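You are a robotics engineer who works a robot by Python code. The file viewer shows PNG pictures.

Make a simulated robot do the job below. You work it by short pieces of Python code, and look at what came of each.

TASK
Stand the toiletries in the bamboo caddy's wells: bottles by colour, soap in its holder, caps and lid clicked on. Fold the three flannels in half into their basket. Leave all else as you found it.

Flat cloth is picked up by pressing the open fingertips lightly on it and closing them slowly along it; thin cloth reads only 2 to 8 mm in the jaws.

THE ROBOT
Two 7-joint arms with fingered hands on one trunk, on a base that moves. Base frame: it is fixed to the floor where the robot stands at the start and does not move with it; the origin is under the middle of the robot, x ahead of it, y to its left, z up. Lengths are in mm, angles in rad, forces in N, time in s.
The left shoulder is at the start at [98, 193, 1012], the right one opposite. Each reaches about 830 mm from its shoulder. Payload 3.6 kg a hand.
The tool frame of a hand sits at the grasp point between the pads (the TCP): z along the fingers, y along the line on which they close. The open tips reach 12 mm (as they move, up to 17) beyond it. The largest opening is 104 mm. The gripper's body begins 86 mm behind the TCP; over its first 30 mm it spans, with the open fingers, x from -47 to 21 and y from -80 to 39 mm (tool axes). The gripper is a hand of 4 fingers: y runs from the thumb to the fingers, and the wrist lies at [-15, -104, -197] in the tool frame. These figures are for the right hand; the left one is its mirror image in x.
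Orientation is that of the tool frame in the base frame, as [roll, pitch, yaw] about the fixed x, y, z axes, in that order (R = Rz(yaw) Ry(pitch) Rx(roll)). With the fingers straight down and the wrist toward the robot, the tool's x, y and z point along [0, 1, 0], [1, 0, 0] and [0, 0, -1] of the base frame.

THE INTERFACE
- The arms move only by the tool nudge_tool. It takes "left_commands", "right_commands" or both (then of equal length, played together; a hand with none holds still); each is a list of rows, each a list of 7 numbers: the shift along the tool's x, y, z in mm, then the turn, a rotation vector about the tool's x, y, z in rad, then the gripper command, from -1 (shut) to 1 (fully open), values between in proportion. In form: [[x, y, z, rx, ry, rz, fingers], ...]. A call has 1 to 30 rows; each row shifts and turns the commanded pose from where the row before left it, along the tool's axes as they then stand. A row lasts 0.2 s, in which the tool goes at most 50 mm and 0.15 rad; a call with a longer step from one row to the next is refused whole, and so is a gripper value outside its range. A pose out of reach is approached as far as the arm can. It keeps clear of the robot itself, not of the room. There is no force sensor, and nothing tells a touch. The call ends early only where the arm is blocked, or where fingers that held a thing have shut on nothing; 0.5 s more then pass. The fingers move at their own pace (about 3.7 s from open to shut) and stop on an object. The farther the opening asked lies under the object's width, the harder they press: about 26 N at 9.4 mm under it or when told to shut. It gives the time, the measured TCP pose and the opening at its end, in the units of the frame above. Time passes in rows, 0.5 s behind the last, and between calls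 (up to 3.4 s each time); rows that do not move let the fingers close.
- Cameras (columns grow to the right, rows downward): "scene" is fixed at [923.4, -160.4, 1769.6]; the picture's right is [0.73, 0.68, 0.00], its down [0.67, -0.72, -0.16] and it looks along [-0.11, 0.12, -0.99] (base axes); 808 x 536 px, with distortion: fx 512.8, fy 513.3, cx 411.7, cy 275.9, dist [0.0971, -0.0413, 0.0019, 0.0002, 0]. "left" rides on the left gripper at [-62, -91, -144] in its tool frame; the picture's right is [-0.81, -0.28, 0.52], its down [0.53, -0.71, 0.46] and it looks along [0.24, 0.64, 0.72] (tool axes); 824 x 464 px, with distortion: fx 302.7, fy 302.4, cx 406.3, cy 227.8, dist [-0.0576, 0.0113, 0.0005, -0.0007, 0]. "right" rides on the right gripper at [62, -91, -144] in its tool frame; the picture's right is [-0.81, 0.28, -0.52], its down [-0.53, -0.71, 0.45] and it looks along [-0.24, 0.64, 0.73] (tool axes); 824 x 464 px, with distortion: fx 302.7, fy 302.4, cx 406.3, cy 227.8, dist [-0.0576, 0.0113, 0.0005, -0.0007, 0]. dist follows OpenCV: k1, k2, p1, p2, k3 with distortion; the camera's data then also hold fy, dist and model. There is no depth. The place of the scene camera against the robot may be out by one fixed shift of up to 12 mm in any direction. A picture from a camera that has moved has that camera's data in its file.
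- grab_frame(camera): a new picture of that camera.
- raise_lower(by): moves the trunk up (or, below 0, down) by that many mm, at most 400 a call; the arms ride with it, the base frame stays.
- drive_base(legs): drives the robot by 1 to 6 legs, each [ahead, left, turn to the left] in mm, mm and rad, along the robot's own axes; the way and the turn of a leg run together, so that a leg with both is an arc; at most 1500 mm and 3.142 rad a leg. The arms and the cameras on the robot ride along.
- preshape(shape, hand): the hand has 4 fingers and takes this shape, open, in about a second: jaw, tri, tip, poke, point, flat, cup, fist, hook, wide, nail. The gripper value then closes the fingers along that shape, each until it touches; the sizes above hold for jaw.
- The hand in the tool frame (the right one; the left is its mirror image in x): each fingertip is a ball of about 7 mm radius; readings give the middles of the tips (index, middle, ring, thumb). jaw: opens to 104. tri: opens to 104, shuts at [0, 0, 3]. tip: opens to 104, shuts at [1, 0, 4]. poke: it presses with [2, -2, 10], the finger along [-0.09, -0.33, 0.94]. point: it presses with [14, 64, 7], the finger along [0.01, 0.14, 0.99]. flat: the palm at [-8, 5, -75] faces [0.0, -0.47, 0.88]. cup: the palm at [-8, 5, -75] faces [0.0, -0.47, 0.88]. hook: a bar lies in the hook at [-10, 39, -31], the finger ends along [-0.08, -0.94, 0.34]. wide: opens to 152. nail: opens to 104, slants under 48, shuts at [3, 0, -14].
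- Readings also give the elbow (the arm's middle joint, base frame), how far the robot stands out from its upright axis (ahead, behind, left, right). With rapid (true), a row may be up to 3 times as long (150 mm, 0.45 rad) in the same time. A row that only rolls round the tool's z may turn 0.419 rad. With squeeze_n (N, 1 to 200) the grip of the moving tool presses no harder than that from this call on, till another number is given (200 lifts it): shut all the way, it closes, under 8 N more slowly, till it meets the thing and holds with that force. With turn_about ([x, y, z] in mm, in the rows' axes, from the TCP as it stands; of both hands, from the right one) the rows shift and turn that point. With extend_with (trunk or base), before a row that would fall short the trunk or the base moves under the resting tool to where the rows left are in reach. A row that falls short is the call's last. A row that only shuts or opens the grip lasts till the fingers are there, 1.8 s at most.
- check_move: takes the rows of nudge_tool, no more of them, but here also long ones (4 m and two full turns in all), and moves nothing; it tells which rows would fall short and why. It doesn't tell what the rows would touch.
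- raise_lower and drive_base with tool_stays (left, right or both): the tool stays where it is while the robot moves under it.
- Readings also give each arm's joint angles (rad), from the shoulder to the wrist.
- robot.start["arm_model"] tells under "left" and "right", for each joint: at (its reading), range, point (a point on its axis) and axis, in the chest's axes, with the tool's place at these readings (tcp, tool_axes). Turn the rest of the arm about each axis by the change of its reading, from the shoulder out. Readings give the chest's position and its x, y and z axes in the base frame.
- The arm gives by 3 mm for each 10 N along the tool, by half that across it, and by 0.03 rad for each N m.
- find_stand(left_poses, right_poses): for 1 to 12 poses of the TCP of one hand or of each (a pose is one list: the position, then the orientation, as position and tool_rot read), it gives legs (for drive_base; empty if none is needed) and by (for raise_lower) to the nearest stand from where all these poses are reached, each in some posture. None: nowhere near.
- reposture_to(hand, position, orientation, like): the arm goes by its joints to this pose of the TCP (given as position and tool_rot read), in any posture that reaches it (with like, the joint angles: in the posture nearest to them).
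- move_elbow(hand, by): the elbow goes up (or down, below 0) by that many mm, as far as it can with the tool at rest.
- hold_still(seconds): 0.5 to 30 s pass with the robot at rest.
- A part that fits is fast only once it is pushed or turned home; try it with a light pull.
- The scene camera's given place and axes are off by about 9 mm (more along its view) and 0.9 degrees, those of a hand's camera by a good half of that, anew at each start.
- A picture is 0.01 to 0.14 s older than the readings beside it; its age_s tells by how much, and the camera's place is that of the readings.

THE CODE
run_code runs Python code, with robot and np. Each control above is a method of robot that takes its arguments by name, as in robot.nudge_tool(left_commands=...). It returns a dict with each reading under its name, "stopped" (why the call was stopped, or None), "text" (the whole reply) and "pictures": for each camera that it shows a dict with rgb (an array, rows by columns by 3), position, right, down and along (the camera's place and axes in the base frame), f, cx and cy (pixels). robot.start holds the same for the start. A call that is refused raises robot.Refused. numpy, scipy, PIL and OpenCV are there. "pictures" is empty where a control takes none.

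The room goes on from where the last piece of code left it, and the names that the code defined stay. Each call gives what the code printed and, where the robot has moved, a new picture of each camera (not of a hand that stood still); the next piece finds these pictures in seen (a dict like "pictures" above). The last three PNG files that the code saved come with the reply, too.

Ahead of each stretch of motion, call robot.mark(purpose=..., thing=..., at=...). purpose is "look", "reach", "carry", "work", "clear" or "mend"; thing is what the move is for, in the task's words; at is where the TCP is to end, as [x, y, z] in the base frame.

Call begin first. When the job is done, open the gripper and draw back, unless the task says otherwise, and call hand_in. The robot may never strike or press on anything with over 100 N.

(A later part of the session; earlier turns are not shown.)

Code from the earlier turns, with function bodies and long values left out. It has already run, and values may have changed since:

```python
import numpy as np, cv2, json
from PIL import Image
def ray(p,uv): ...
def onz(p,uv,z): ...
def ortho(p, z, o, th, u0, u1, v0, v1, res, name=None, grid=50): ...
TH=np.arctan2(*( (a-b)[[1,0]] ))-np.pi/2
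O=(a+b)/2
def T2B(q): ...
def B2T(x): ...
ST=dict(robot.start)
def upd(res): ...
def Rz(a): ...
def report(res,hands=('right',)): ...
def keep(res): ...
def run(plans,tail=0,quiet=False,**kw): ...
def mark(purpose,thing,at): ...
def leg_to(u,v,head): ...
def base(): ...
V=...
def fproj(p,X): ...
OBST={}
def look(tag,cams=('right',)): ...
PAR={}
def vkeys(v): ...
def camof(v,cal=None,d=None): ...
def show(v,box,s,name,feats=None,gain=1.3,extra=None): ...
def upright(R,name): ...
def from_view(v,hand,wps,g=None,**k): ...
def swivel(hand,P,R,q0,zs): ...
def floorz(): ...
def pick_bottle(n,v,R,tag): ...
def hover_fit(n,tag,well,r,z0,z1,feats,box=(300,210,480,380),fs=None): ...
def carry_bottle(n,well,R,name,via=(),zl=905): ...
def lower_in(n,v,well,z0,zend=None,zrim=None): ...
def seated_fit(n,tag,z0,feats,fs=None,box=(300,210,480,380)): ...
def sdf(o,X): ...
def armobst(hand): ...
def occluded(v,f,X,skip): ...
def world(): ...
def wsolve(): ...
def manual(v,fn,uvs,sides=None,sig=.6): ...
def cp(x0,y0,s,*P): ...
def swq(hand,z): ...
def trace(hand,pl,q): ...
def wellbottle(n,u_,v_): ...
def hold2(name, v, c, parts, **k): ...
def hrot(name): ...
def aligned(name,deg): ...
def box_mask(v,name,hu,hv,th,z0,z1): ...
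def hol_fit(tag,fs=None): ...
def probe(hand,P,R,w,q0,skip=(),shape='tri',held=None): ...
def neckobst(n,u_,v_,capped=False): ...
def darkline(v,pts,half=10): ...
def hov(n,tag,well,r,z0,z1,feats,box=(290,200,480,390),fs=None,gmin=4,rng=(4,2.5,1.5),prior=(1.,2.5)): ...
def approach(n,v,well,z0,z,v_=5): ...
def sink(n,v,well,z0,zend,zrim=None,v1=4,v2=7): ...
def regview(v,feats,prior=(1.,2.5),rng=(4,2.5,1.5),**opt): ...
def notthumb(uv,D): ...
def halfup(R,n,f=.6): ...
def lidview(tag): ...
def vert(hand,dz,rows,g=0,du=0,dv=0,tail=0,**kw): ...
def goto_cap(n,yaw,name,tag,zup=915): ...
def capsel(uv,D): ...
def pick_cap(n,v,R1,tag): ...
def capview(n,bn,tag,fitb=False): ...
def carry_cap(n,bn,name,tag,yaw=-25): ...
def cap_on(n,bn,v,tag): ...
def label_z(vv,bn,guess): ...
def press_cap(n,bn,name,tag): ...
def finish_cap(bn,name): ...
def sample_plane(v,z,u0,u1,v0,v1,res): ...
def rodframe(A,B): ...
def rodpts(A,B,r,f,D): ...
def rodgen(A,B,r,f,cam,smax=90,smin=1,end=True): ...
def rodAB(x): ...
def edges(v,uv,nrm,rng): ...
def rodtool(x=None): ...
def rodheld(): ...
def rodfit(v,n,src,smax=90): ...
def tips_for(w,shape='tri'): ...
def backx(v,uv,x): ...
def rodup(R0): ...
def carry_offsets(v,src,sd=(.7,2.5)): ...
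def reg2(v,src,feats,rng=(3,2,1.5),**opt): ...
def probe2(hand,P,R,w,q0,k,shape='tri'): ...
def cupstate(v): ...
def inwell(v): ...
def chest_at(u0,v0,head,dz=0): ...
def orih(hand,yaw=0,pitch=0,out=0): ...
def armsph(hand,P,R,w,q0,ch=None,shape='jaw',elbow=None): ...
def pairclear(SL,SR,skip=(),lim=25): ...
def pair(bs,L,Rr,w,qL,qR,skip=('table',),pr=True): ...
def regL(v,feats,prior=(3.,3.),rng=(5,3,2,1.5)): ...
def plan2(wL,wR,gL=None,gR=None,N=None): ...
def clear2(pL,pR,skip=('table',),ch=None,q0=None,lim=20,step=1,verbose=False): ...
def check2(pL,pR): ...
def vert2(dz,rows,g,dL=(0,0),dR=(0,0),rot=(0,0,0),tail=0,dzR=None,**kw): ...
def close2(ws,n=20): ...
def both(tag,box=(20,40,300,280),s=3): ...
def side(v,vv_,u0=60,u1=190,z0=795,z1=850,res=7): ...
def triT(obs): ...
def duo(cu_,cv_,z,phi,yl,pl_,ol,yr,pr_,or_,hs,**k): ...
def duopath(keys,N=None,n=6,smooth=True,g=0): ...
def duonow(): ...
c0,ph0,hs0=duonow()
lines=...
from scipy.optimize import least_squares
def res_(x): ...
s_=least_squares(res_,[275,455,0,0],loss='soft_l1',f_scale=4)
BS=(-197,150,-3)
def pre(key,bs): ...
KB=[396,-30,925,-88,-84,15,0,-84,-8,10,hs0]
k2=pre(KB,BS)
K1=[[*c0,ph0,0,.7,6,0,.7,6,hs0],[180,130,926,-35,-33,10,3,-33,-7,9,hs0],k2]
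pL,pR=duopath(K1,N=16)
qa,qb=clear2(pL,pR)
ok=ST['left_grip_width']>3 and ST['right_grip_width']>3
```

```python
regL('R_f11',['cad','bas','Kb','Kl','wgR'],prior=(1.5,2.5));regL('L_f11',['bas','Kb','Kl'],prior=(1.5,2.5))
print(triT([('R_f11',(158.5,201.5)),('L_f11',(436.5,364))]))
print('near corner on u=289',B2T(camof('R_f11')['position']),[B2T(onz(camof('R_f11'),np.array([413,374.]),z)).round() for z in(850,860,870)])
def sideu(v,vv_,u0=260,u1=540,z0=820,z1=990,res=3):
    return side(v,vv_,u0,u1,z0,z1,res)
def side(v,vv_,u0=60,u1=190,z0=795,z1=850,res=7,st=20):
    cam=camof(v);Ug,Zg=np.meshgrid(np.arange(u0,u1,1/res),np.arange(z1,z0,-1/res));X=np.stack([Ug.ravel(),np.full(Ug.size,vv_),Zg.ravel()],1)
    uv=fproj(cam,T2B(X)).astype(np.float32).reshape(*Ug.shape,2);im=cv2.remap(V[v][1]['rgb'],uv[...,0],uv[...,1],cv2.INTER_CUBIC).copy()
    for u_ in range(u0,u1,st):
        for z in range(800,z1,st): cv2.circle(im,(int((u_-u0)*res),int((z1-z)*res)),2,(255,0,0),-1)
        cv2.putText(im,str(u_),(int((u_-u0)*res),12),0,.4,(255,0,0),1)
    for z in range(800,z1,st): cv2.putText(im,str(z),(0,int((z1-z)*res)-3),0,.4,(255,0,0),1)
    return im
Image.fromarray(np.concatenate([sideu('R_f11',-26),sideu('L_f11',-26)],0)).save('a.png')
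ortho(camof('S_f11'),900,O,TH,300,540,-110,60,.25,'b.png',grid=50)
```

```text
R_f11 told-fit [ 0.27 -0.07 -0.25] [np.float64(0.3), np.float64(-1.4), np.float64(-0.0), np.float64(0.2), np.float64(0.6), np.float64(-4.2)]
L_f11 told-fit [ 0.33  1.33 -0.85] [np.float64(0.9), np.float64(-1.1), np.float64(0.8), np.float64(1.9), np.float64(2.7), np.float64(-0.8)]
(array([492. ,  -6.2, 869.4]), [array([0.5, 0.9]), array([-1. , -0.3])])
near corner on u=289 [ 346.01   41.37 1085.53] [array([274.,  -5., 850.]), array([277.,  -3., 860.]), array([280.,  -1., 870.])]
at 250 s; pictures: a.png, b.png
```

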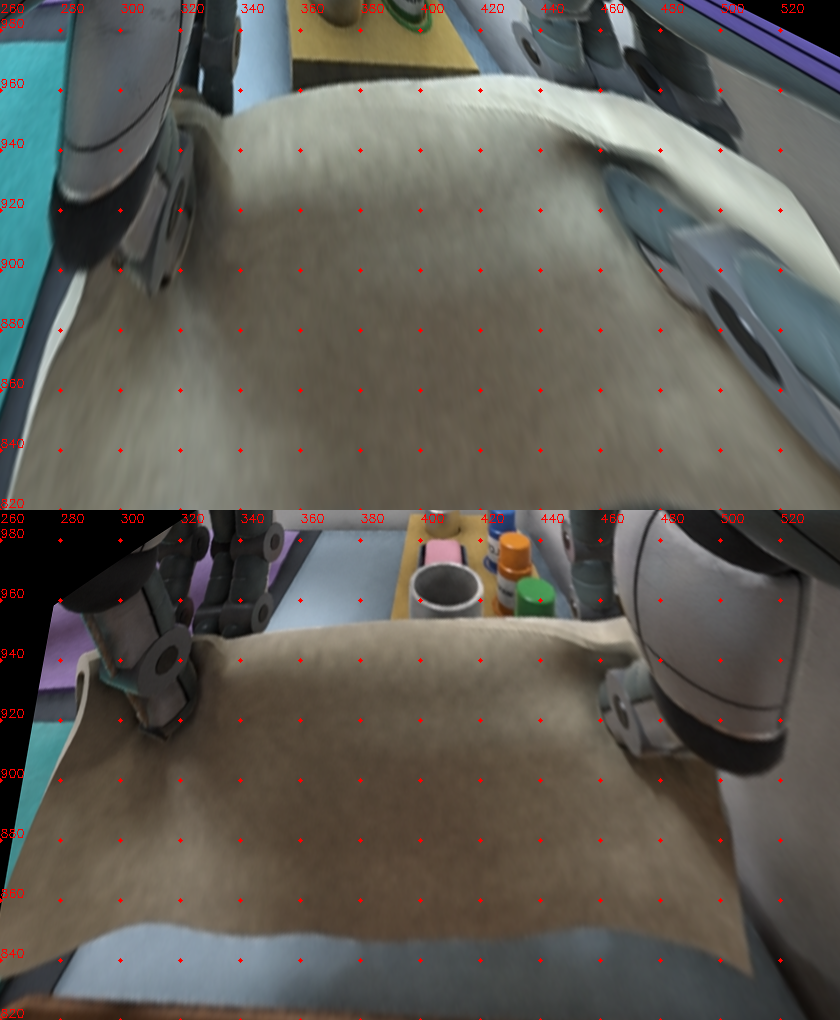

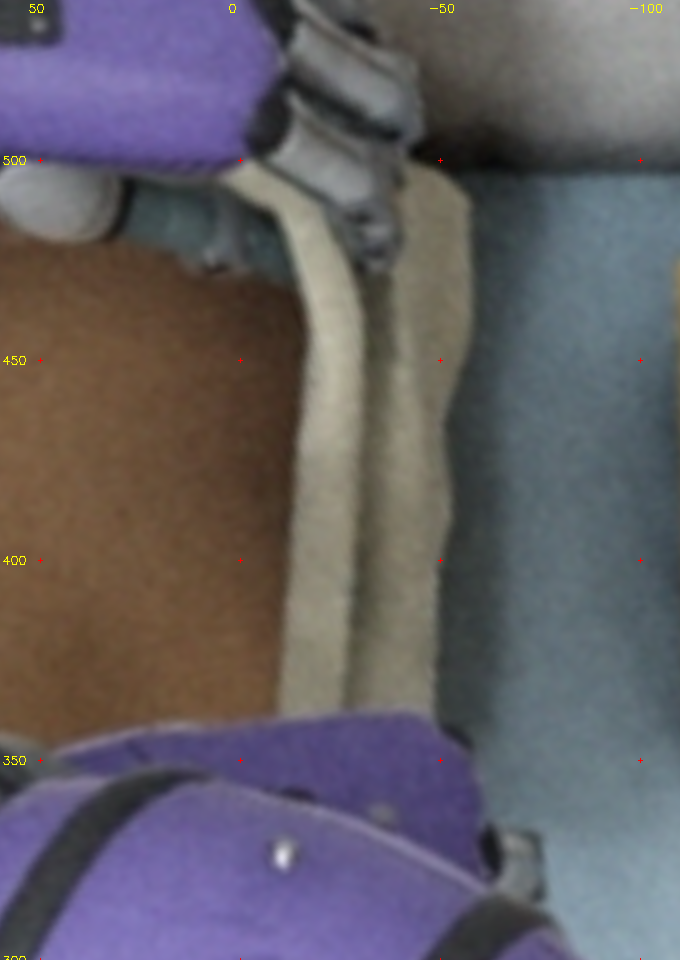

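```python
OBST.pop('basket',None)
bu,bv,bth=PAR['bas.u'],PAR['bas.v'],PAR['bas.th'];Rbs=Rz(np.radians(bth))[:2,:2]
for nm,(du_,dv_,a_,b_) in dict(bN=(-128.4,0,2.5,74.7),bF=(128.4,0,2.5,74.7),bL=(0,72.2,130.9,2.5),bR=(0,-72.2,130.9,2.5)).items():
    q_=np.array([bu,bv])+Rbs@[du_,dv_];OBST[nm]=('box',q_[0],q_[1],a_,b_,bth,803,844.5)
c1,ph1,hs1=duonow()
O2=[-85,22,-3,-85,2,10]
K2=[[*c1,ph1,-84,15,0,-84,-8,10,hs1],[401,-53,915,-88,*O2,hs1],[402,-55,889,-88,*O2,hs1],[402,-15,880,-88,*O2,hs1],[401,25,866,-88,*O2,hs1],[400,49,851,-88,*O2,hs1],[399,66,830,-88,*O2,hs1]]
pL,pR=duopath(K2,N=24);qa,qb=clear2(pL,pR,verbose=True,step=2);check2(pL,pR)
```

```text
largest step 11.7 0.056
0 [472. -23. 928.] [ 2.24 -0.11 -1.03  0.47  1.8  -1.23 -0.92] [ 219.  263. 1033.] | [322. -30. 928.] [ 2.68  0.62 -1.75  1.9  -1.58  1.91 -0.5 ] [ 132. -217. 1129.]
2 [473. -32. 926.] [ 2.21 -0.09 -1.02  0.52  1.8  -1.19 -0.94] [ 220.  266. 1024.] | [323. -39. 926.] [ 2.69  0.59 -1.78  1.9  -1.6   1.95 -0.49] [ 134. -212. 1131.]
4 [475. -45. 919.] [ 2.16 -0.09 -0.99  0.56  1.81 -1.12 -0.99] [ 221.  268. 1010.] | [325. -51. 919.] [ 2.69  0.56 -1.83  1.89 -1.65  1.99 -0.46] [ 139. -204. 1132.]
6 [476. -48. 902.] [ 2.13 -0.1  -0.99  0.55  1.81 -1.1  -1.02] [ 220.  266. 1001.] | [326. -54. 902.] [ 2.66  0.57 -1.85  1.91 -1.67  1.97 -0.44] [ 142. -205. 1124.]
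8 [476. -47. 889.] [ 2.11 -0.09 -1.    0.56  1.81 -1.09 -1.03] [220. 268. 993.] | [327. -53. 890.] [ 2.64  0.56 -1.87  1.92 -1.69  1.96 -0.42] [ 145. -204. 1118.]
10 [476. -29. 885.] [ 2.08 -0.02 -1.    0.65  1.81 -1.09 -1.  ] [223. 289. 983.] | [327. -35. 886.] [ 2.63  0.51 -1.86  1.9  -1.67  1.96 -0.39] [ 154. -190. 1117.]
12 [476.  -7. 881.] [ 2.05  0.05 -1.    0.74  1.81 -1.1  -0.98] [225. 311. 974.] | [327. -13. 883.] [ 2.61  0.45 -1.85  1.87 -1.65  1.97 -0.35] [ 163. -172. 1116.]
14 [476.  10. 876.] [ 2.02  0.1  -1.    0.81  1.81 -1.11 -0.98] [225. 328. 967.] | [326.   4. 877.] [ 2.59  0.4  -1.84  1.84 -1.64  1.97 -0.32] [ 170. -158. 1114.]
16 [475.  27. 870.] [ 2.    0.15 -0.99  0.86  1.81 -1.11 -0.98] [224. 344. 959.] | [326.  21. 871.] [ 2.58  0.35 -1.84  1.82 -1.63  1.97 -0.29] [ 177. -142. 1111.]
18 [475.  44. 861.] [ 1.97  0.2  -0.99  0.9   1.82 -1.12 -0.99] [222. 358. 952.] | [325.  38. 862.] [ 2.56  0.29 -1.84  1.79 -1.63  1.96 -0.26] [ 183. -127. 1106.]
20 [474.  59. 849.] [ 1.94  0.24 -0.98  0.94  1.83 -1.12 -1.01] [219. 371. 943.] | [325.  53. 851.] [ 2.53  0.25 -1.84  1.76 -1.63  1.96 -0.23] [ 189. -113. 1099.]
22 [473.  69. 838.] [ 1.92  0.26 -0.98  0.95  1.83 -1.12 -1.03] [216. 378. 936.] | [324.  63. 839.] [ 2.51  0.22 -1.85  1.75 -1.64  1.95 -0.21] [ 193. -103. 1092.]
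24 [473.  73. 831.] [ 1.9   0.27 -0.98  0.96  1.83 -1.12 -1.04] [215. 381. 932.] | [324.  67. 833.] [ 2.49  0.2  -1.85  1.74 -1.64  1.94 -0.2 ] [ 195.  -99. 1088.]
rows 24 clear {'LR': (33.4, 24), 'Lmop': (9.6, 24), 'RbN': (14.8, 24), 'LbF': (13.8, 22), 'LbL': (19.7, 24)} ikerr [0. 0.] 
  qL [ 1.9   0.27 -0.98  0.96  1.83 -1.12 -1.04] [215. 381. 932.] qR [ 2.49  0.2  -1.85  1.74 -1.64  1.94 -0.2 ] [ 195.  -99. 1088.]
every row is in reach
left
at 251 s; pictures: scene
```

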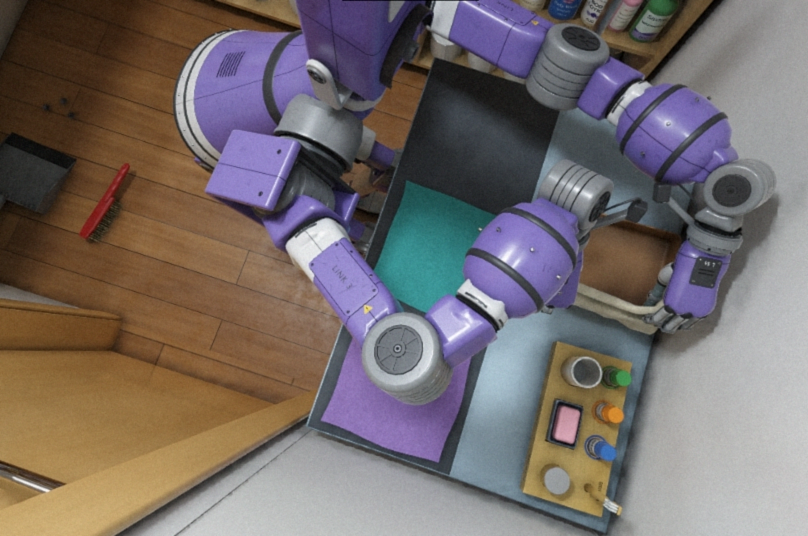

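```python
pL,pR=duopath(K2[:5],N=16)
run({'left':pL,'right':pR});look('f12',('left','right','scene'));vkeys('S_f12')
ortho(camof('S_f12'),850,O,TH,250,550,-110,160,.3,'b.png',grid=50)
```

```text
largest step 12.4 0.067
left rows 16 err [-0.01 -0.28  0.13] [ 0.08 -0.03  0.09]
right rows 16 err [ 0.35  0.55 -0.33] [ 0.19 -0.07  0.29]
t 254.1 stopped: None
left T [475.   31.7 867.6] w 6.0 elbowT [226. 359. 980.] q [2.086, 0.211, -1.243, 0.876, 2.065, -1.009, -1.023]
   tips [[-4.8, 12.6, 3.7], [9.7, 7.2, 3.0], [27.9, 4.9, 0.2], [-4.9, -2.5, 1.2]]
right T [326.1  26.5 868.5] w 6.8 elbowT [ 173. -131. 1133.] q [2.658, 0.305, -1.939, 1.815, -1.566, 1.868, -0.276]
   tips [[8.0, 10.5, 4.2], [-11.4, 12.9, 4.2], [-28.3, 8.1, 1.3], [-3.0, -5.0, 0.6]]
   TEXT ["left joints allow a turn about the tool's z of: [0.175, -0.524]", "right joints allow a turn about the tool's z of: [3.665, -2.269]"]
at 255 s; pictures: scene, right, left, b.png
```

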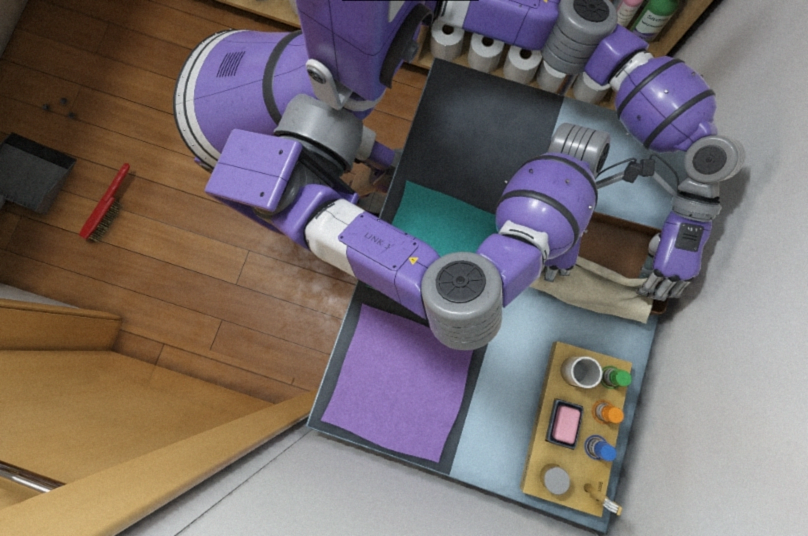

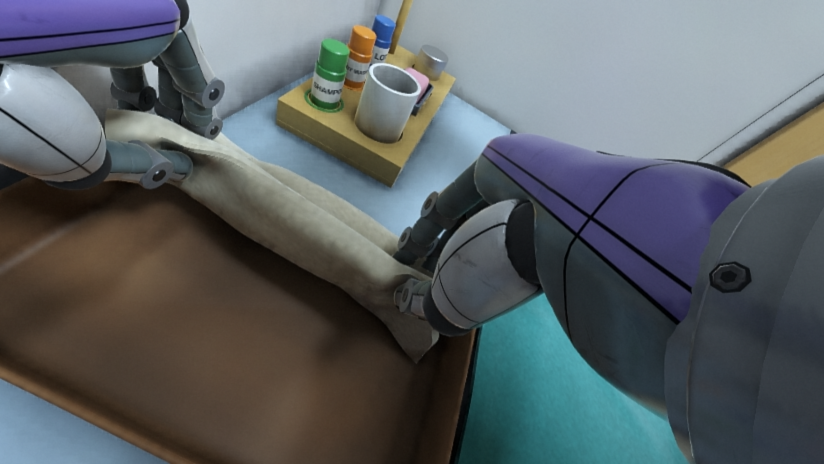

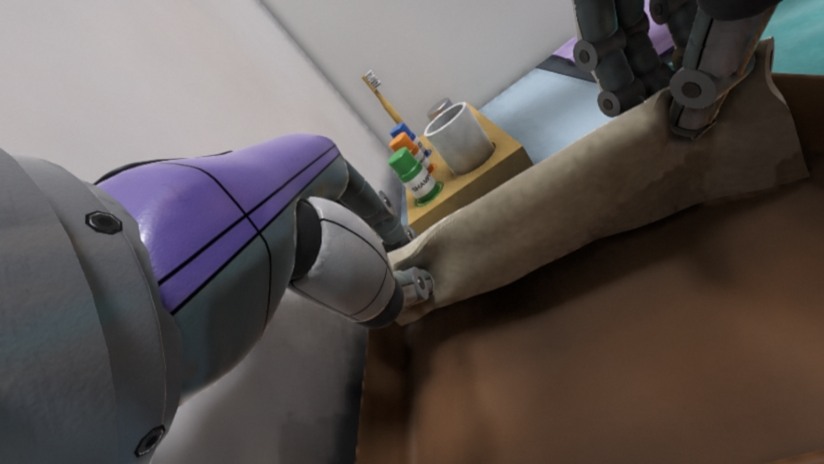

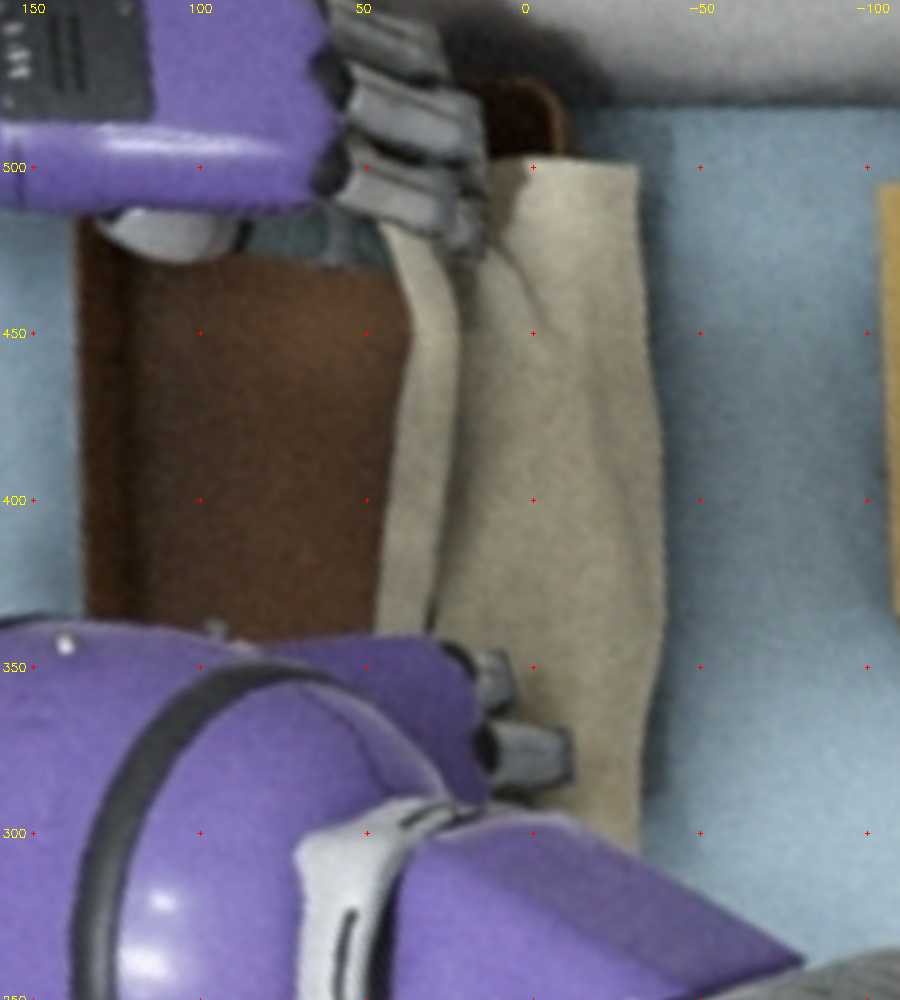

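```python
regL('R_f12',['cad','bas','Kb','Kl','wgR'],prior=(1.5,2.5));regL('L_f12',['bas','Kb','Kl'],prior=(1.5,2.5))
print(triT([('R_f12',(417,362.5)),('L_f12',(809,178))]))
def hemline(vR,ptsR,vL,ptsL):
    """meets the rays through points of an edge in one view with that edge, drawn as a polyline, in the other"""
    cR,cL=camof(vR),camof(vL);Q=np.array(ptsL,float);Q=np.concatenate([np.linspace(Q[i],Q[i+1],40) for i in range(len(Q)-1)])
    for q in ptsR:
        d=ray(cR,np.array(q,float));X=cR['position']+np.linspace(120,380,1000)[:,None]*d/np.linalg.norm(d);uv=fproj(cL,X)
        D=np.linalg.norm(uv[:,None]-Q[None],axis=2).min(1);print(q,B2T(X[D.argmin()]).round(),D.min().round(1))
show('R_f12',(150,130,470,380),4,'a.png',gain=1.8);show('L_f12',(380,100,824,350),3,'b.png',gain=2.2)
```

```text
R_f12 told-fit [ 0.31  0.36 -0.04] [np.float64(0.6), np.float64(-1.4), np.float64(-0.1), np.float64(-0.9), np.float64(-0.2), np.float64(-4.2)]
L_f12 told-fit [0.35 0.11 0.35] [np.float64(-0.4), np.float64(0.3), np.float64(-0.6), np.float64(-1.4), np.float64(-0.9), np.float64(-1.4)]
(array([286.5,  38.8, 806.6]), [array([0., 0.]), array([-0.,  0.])])
at 255 s; pictures: a.png, b.png
```

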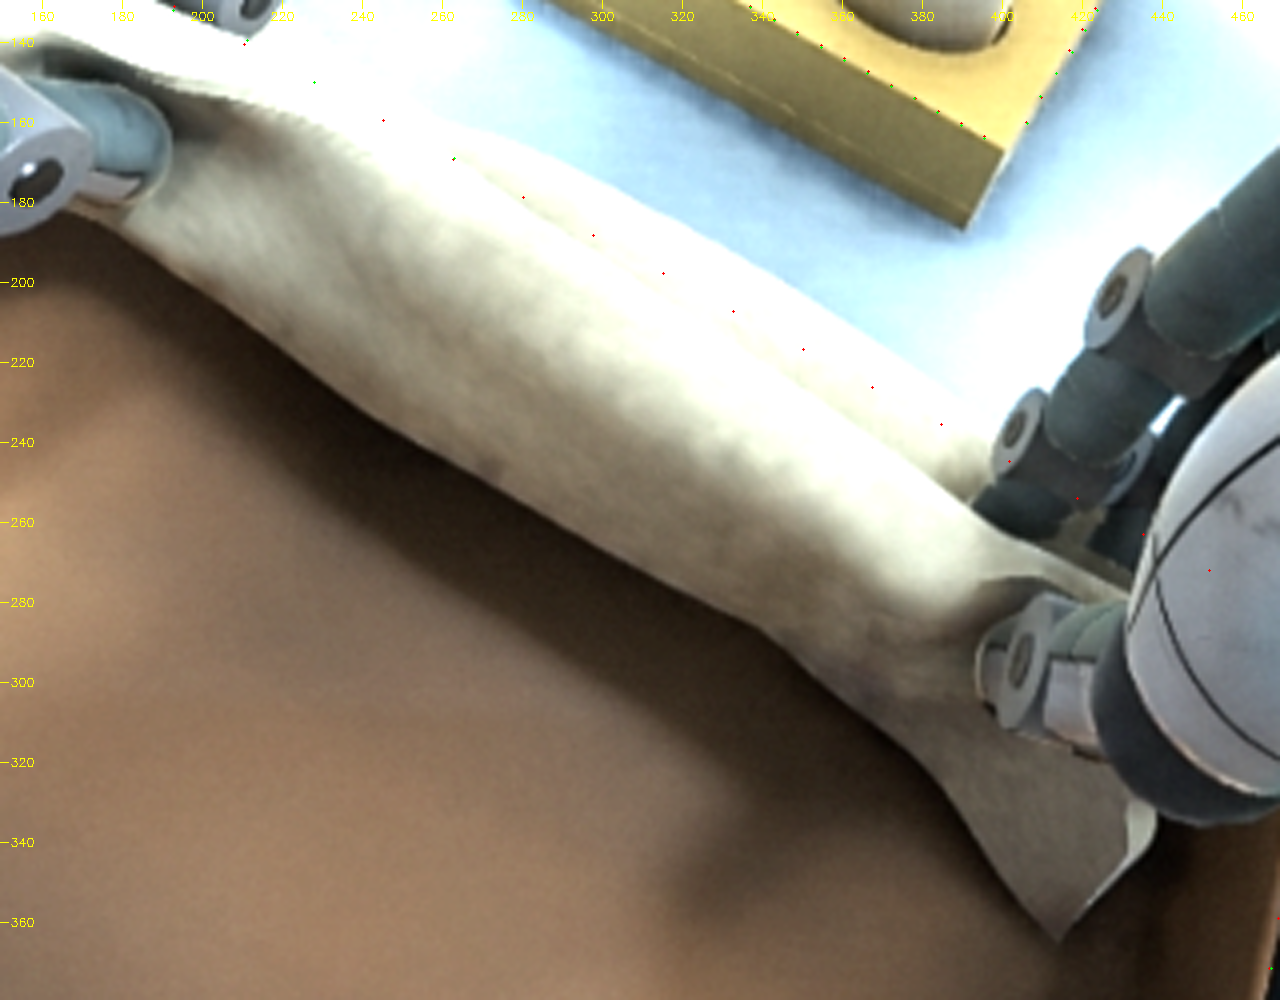

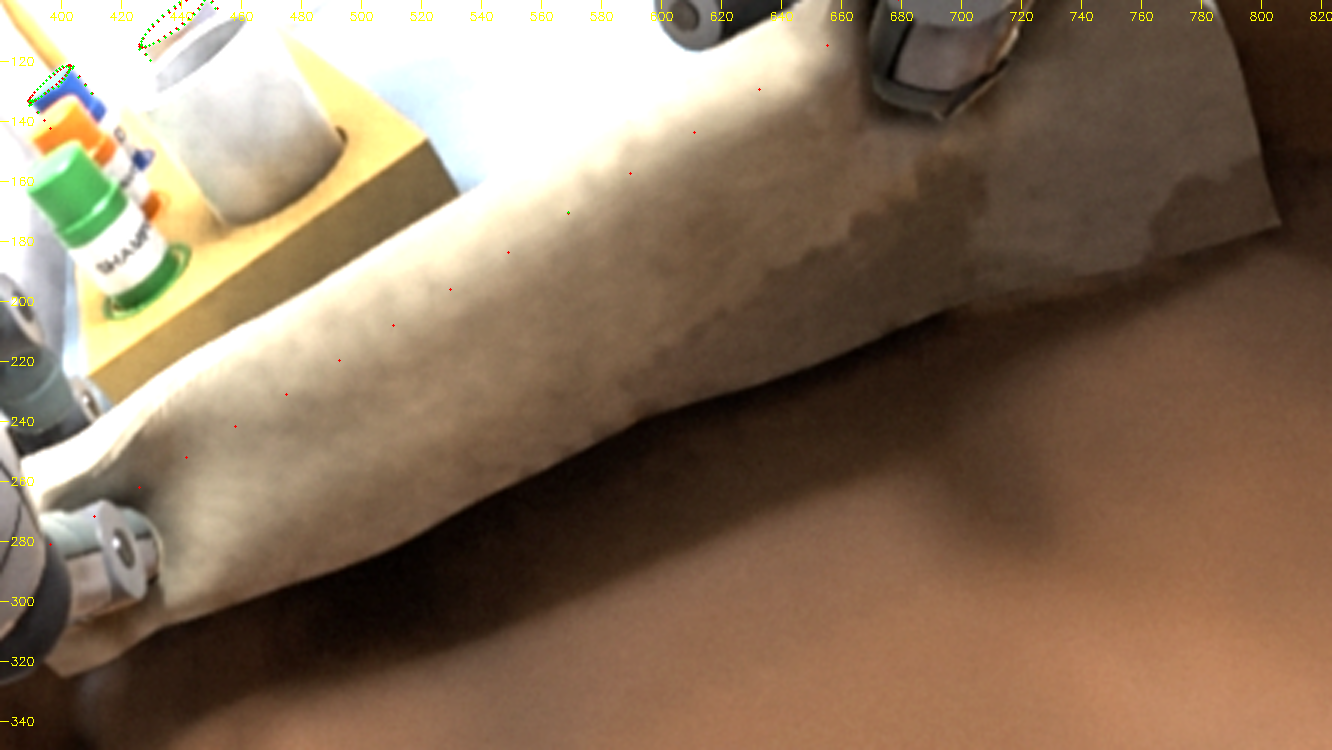

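```python
ptsR=cp(150,130,4,(70,213),(130,240),(230,315),(340,392),(450,465),(600,548),(760,630),(850,700),(920,765),(990,860),(1060,938))
ptsL=cp(380,100,3,(45,665),(65,677),(160,628),(280,590),(400,545),(520,480),(640,420),(790,372),(950,310),(1100,275),(1280,226))
hemline('R_f12',ptsR,'L_f12',ptsL)
print(B2T(camof('R_f12')['position']),B2T(camof('L_f12')['position']))
print([B2T(onz(camof('L_f12'),np.array(ptsL[1]),z)).round() for z in(807,815,825,835,845)])
```

```text
(167.125, 182.875) [482.  34. 843.] 0.1
(182.125, 189.625) [474.  31. 840.] 0.5
(207.125, 208.375) [457.  31. 836.] 0.2
(234.625, 227.625) [437.  31. 832.] 0.3
(262.125, 245.875) [415.  32. 831.] 0.1
(299.625, 266.625) [389.  31. 829.] 0.0
(339.625, 287.125) [360.  22. 816.] 0.4
(362.125, 304.625) [340.  24. 812.] 0.2
(379.625, 320.875) [324.  28. 813.] 0.2
(397.125, 344.625) [306.  38. 815.] 0.1
(414.625, 364.125) [290.  43. 812.] 5.0
[ 350.68  121.83 1012.82] [401.7  160.84 961.88]
[array([530.,  -5., 807.]), array([523.,   3., 815.]), array([515.,  14., 825.]), array([507.,  25., 835.]), array([498.,  36., 845.])]
at 255 s; pictures: none, as the robot has not moved
```

```python
c1,ph1,hs1=duonow();print(c1,ph1,hs1)
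K3=[[*c1,ph1,*O2,hs1],[401,16,877,-88,*O2,hs1],[402,-13,877,-89,*O2,hs1],[402,-11,865,-89,*O2,hs1]]
pL,pR=duopath(K3,N=8);qa,qb=clear2(pL,pR,step=2)
run({'left':pL,'right':pR});look('f13',('left','right','scene'));vkeys('S_f13')
for v in('R_f13','L_f13'):
    vkeys(v);carry_offsets(v,v[:2]+'f12')
show('R_f13',(130,130,470,400),3,'a.png',gain=1.8);show('L_f13',(380,100,824,400),2,'b.png',gain=2.2)
```

```text
[401.18  25.14 865.89] -88.31718907192679 74.33177954982841
largest step 10.8 0.002
rows 8 clear {'LR': (35.1, 8), 'LbR': (9.8, 8), 'RbR': (10.6, 8)} ikerr [0. 0.] 
  qL [ 2.1   0.1  -1.25  0.76  2.06 -1.   -1.04] [227. 323. 985.] qR [ 2.67  0.4  -1.97  1.87 -1.6   1.85 -0.32] [ 162. -160. 1132.]
left rows 8 err [0.03 0.5  0.73] [0.08 0.03 0.15]
right rows 8 err [-0.39 -1.07  0.27] [-0.45  0.16 -0.1 ]
t 257.1 stopped: None
left T [475.9  -4.9 867.2] w 6.0 elbowT [227. 323. 983.] q [2.094, 0.096, -1.227, 0.763, 2.033, -1.004, -1.03]
   tips [[-4.8, 12.6, 3.7], [9.7, 7.2, 3.0], [27.9, 4.9, 0.2], [-4.9, -2.5, 1.2]]
right T [326.5  -9.8 868.1] w 6.8 elbowT [ 162. -160. 1131.] q [2.667, 0.403, -1.962, 1.868, -1.606, 1.868, -0.318]
   tips [[8.0, 10.5, 4.2], [-11.4, 12.9, 4.2], [-28.3, 8.1, 1.3], [-3.0, -5.0, 0.6]]
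   TEXT ["left joints allow a turn about the tool's z of: [0.175, -0.524]", "right joints allow a turn about the tool's z of: [3.665, -2.269]"]
at 257 s; pictures: scene, right, left, a.png, b.png
```

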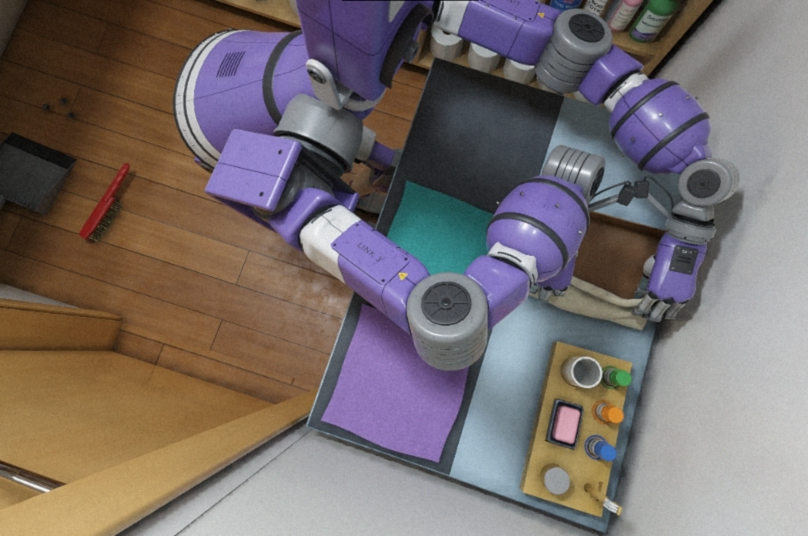

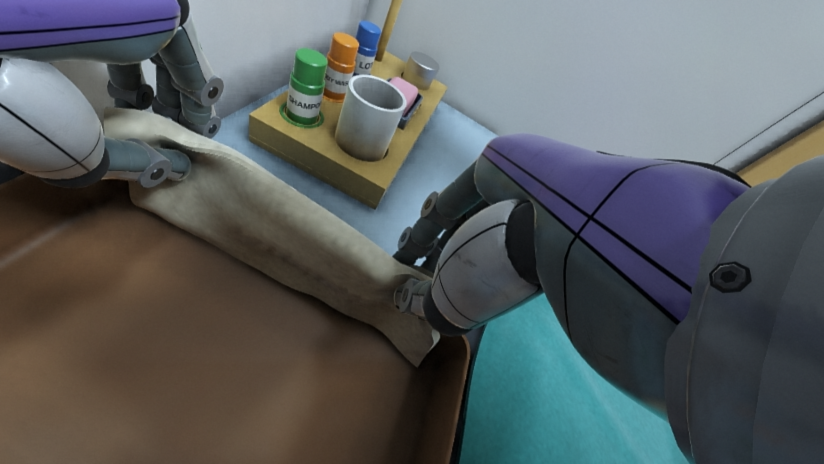

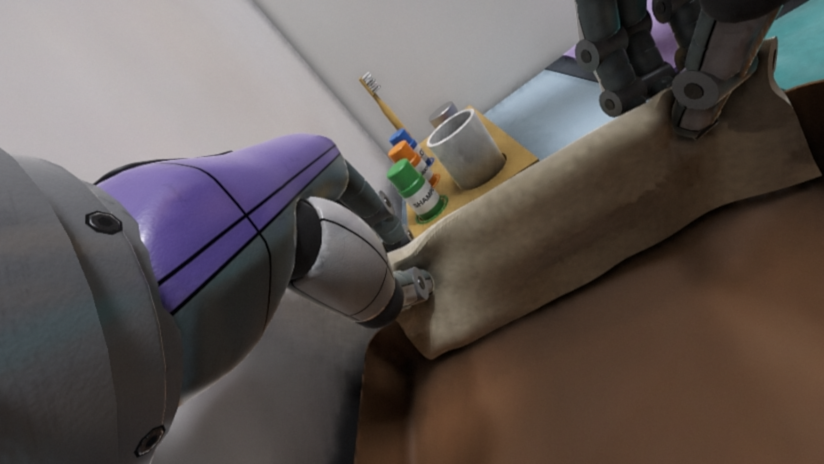

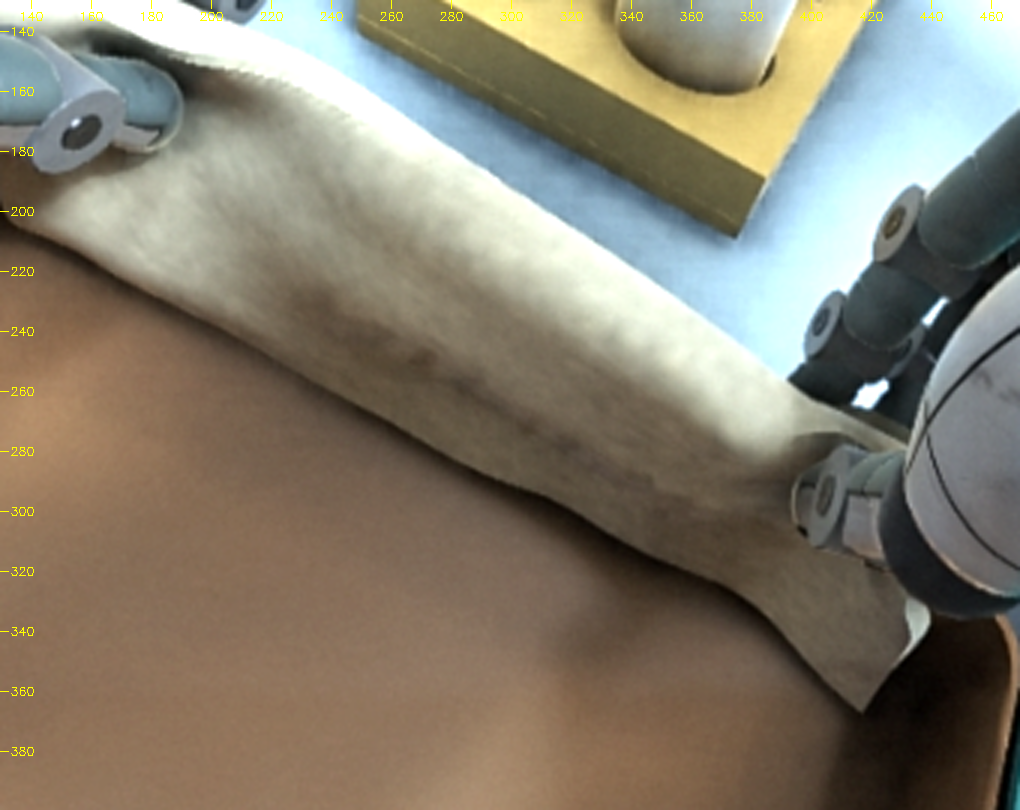

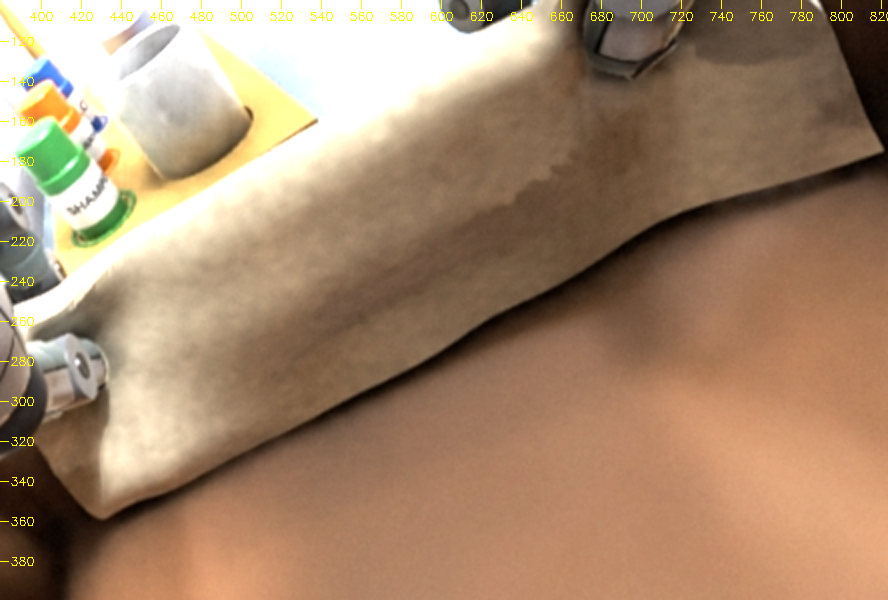

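```python
import inspect
print(duonow())
print(ST.keys())
```

```text
(array([401.82, -11.3 , 865.51]), np.float64(-88.3886902501817), np.float64(74.57557361530752))
dict_keys(['stopped', 'text', 'time', 'left_position', 'left_tool_rot', 'left_grip_width', 'left_shape', 'left_fingertips', 'left_joint angles', 'left_elbow', 'right_position', 'right_tool_rot', 'right_grip_width', 'right_shape', 'right_fingertips', 'right_joint angles', 'right_elbow', 'trunk travel left (down, up)', 'robot x, y, heading', 'stands out', 'chest position', 'chest axes', 'pictures', 'arm_model', "left joints allow a turn about the tool's z of", "right joints allow a turn about the tool's z of", 'stopped in row 5 (right hand)', 'stopped in row 6 (right hand)'])
at 257 s; pictures: none, as the robot has not moved
```

```python
print([k for k in V if 'f1' in k])
print(triT([('R_f13',(417,367)),('L_f13',(821,175))]))
print(triT([('R_f13',(130,203)),('L_f13',(431,359))]))
look('f14',('left','right','scene'))
im=np.concatenate([V['R_f14'][1]['rgb'],V['L_f14'][1]['rgb']],0)
Image.fromarray(cv2.resize(im,None,fx=1.5,fy=1.5,interpolation=cv2.INTER_CUBIC)).save('a.png')
Image.fromarray(cv2.resize(V['S_f14'][1]['rgb'],None,fx=2,fy=2,interpolation=cv2.INTER_CUBIC)).save('b.png')
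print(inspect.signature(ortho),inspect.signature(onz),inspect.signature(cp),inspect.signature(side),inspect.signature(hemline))
```

```text
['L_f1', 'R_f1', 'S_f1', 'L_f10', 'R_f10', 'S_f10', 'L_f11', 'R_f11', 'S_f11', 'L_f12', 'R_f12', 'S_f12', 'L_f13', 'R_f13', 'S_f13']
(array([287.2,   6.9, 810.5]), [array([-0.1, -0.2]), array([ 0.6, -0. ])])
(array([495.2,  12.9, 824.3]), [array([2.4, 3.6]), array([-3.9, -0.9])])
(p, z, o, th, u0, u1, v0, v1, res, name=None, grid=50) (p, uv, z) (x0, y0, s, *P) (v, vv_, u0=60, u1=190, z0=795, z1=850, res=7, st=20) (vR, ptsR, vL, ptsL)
at 257 s; pictures: a.png, b.png
```

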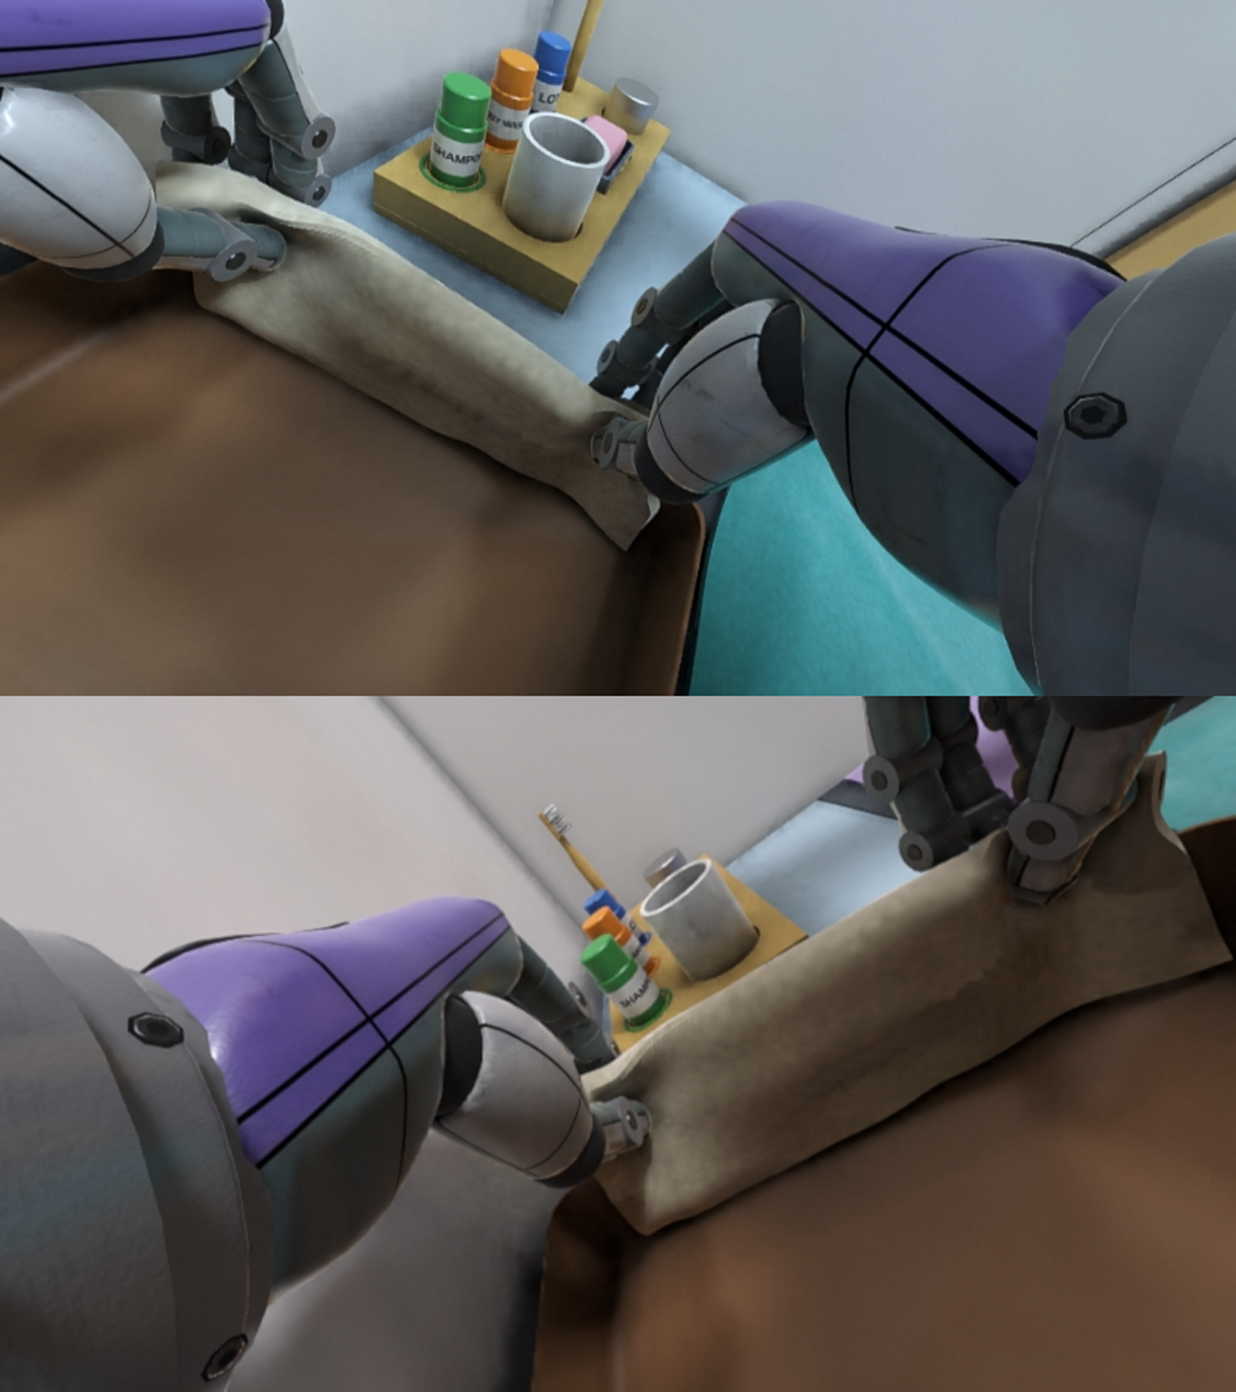

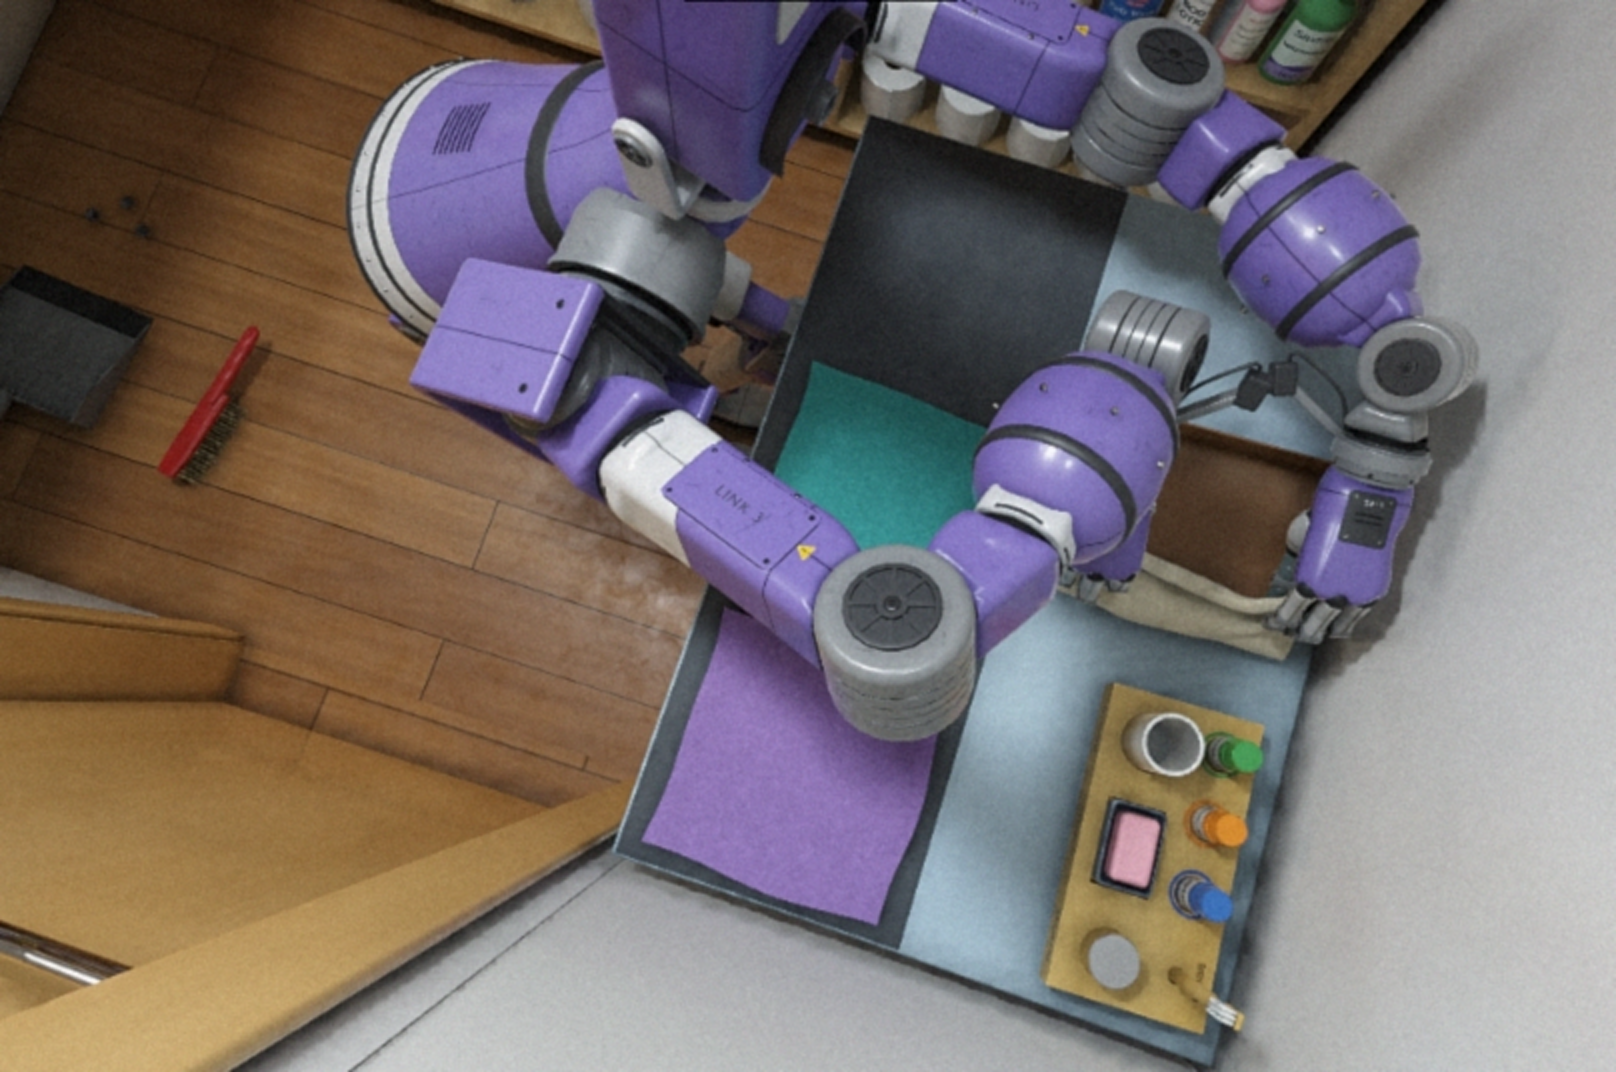

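```python
c_,ph,hs_=duonow()
O3=[-85,16,-3,-85,2,10]
keys=[[*c_,ph,*O2,hs_],[401,12,861,-88,*O2,hs1],[400,35,849,-88,-85,20,-3,-85,2,10,hs1],[400,54,837,-88,-85,18,-3,-85,2,10,hs1],[399,65,828,-88,*O3,hs1]]
pL,pR=duopath(keys,14)
clear2(pL,pR,step=2,verbose=True)
```

```text
largest step 7.4 0.016
0 [476.  -5. 867.] [ 2.09  0.1  -1.23  0.76  2.03 -1.   -1.03] [227. 323. 983.] | [326. -10. 868.] [ 2.67  0.4  -1.96  1.87 -1.61  1.87 -0.32] [ 163. -160. 1131.]
2 [476.   2. 866.] [ 2.09  0.12 -1.23  0.79  2.03 -1.   -1.03] [227. 330. 981.] | [326.  -3. 867.] [ 2.66  0.39 -1.96  1.86 -1.6   1.87 -0.31] [ 165. -155. 1131.]
4 [475.  16. 863.] [ 2.08  0.16 -1.22  0.83  2.04 -1.01 -1.02] [226. 344. 978.] | [326.  10. 865.] [ 2.65  0.35 -1.95  1.84 -1.59  1.87 -0.29] [ 170. -144. 1129.]
6 [474.  29. 858.] [ 2.07  0.2  -1.23  0.87  2.03 -1.01 -1.02] [226. 355. 975.] | [325.  23. 860.] [ 2.64  0.31 -1.94  1.82 -1.58  1.87 -0.26] [ 175. -133. 1126.]
8 [474.  41. 851.] [ 2.06  0.23 -1.24  0.89  2.03 -1.02 -1.02] [225. 364. 973.] | [325.  36. 852.] [ 2.62  0.27 -1.94  1.8  -1.58  1.86 -0.24] [ 179. -121. 1122.]
10 [474.  54. 843.] [ 2.06  0.25 -1.25  0.91  2.02 -1.03 -1.02] [224. 372. 971.] | [325.  48. 844.] [ 2.6   0.23 -1.94  1.78 -1.58  1.86 -0.22] [ 184. -109. 1117.]
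12 [474.  66. 835.] [ 2.05  0.27 -1.26  0.92  2.01 -1.04 -1.02] [223. 378. 970.] | [325.  60. 836.] [ 2.58  0.2  -1.94  1.75 -1.58  1.86 -0.2 ] [ 188.  -98. 1112.]
14 [473.  72. 830.] [ 2.05  0.28 -1.27  0.93  2.   -1.04 -1.01] [222. 381. 970.] | [324.  66. 831.] [ 2.57  0.18 -1.94  1.74 -1.58  1.85 -0.19] [ 190.  -92. 1108.]
rows 14 clear {'LR': (19.1, 14), 'LbR': (10.7, 0), 'RbR': (10.0, 2), 'Lmop': (4.6, 14), 'RbN': (14.6, 14), 'LbF': (13.6, 12)} ikerr [0. 0.] 
  qL [ 2.05  0.28 -1.27  0.93  2.   -1.04 -1.01] [222. 381. 970.] qR [ 2.57  0.18 -1.94  1.74 -1.58  1.85 -0.19] [ 190.  -92. 1108.]
at 257 s; pictures: none, as the robot has not moved
```

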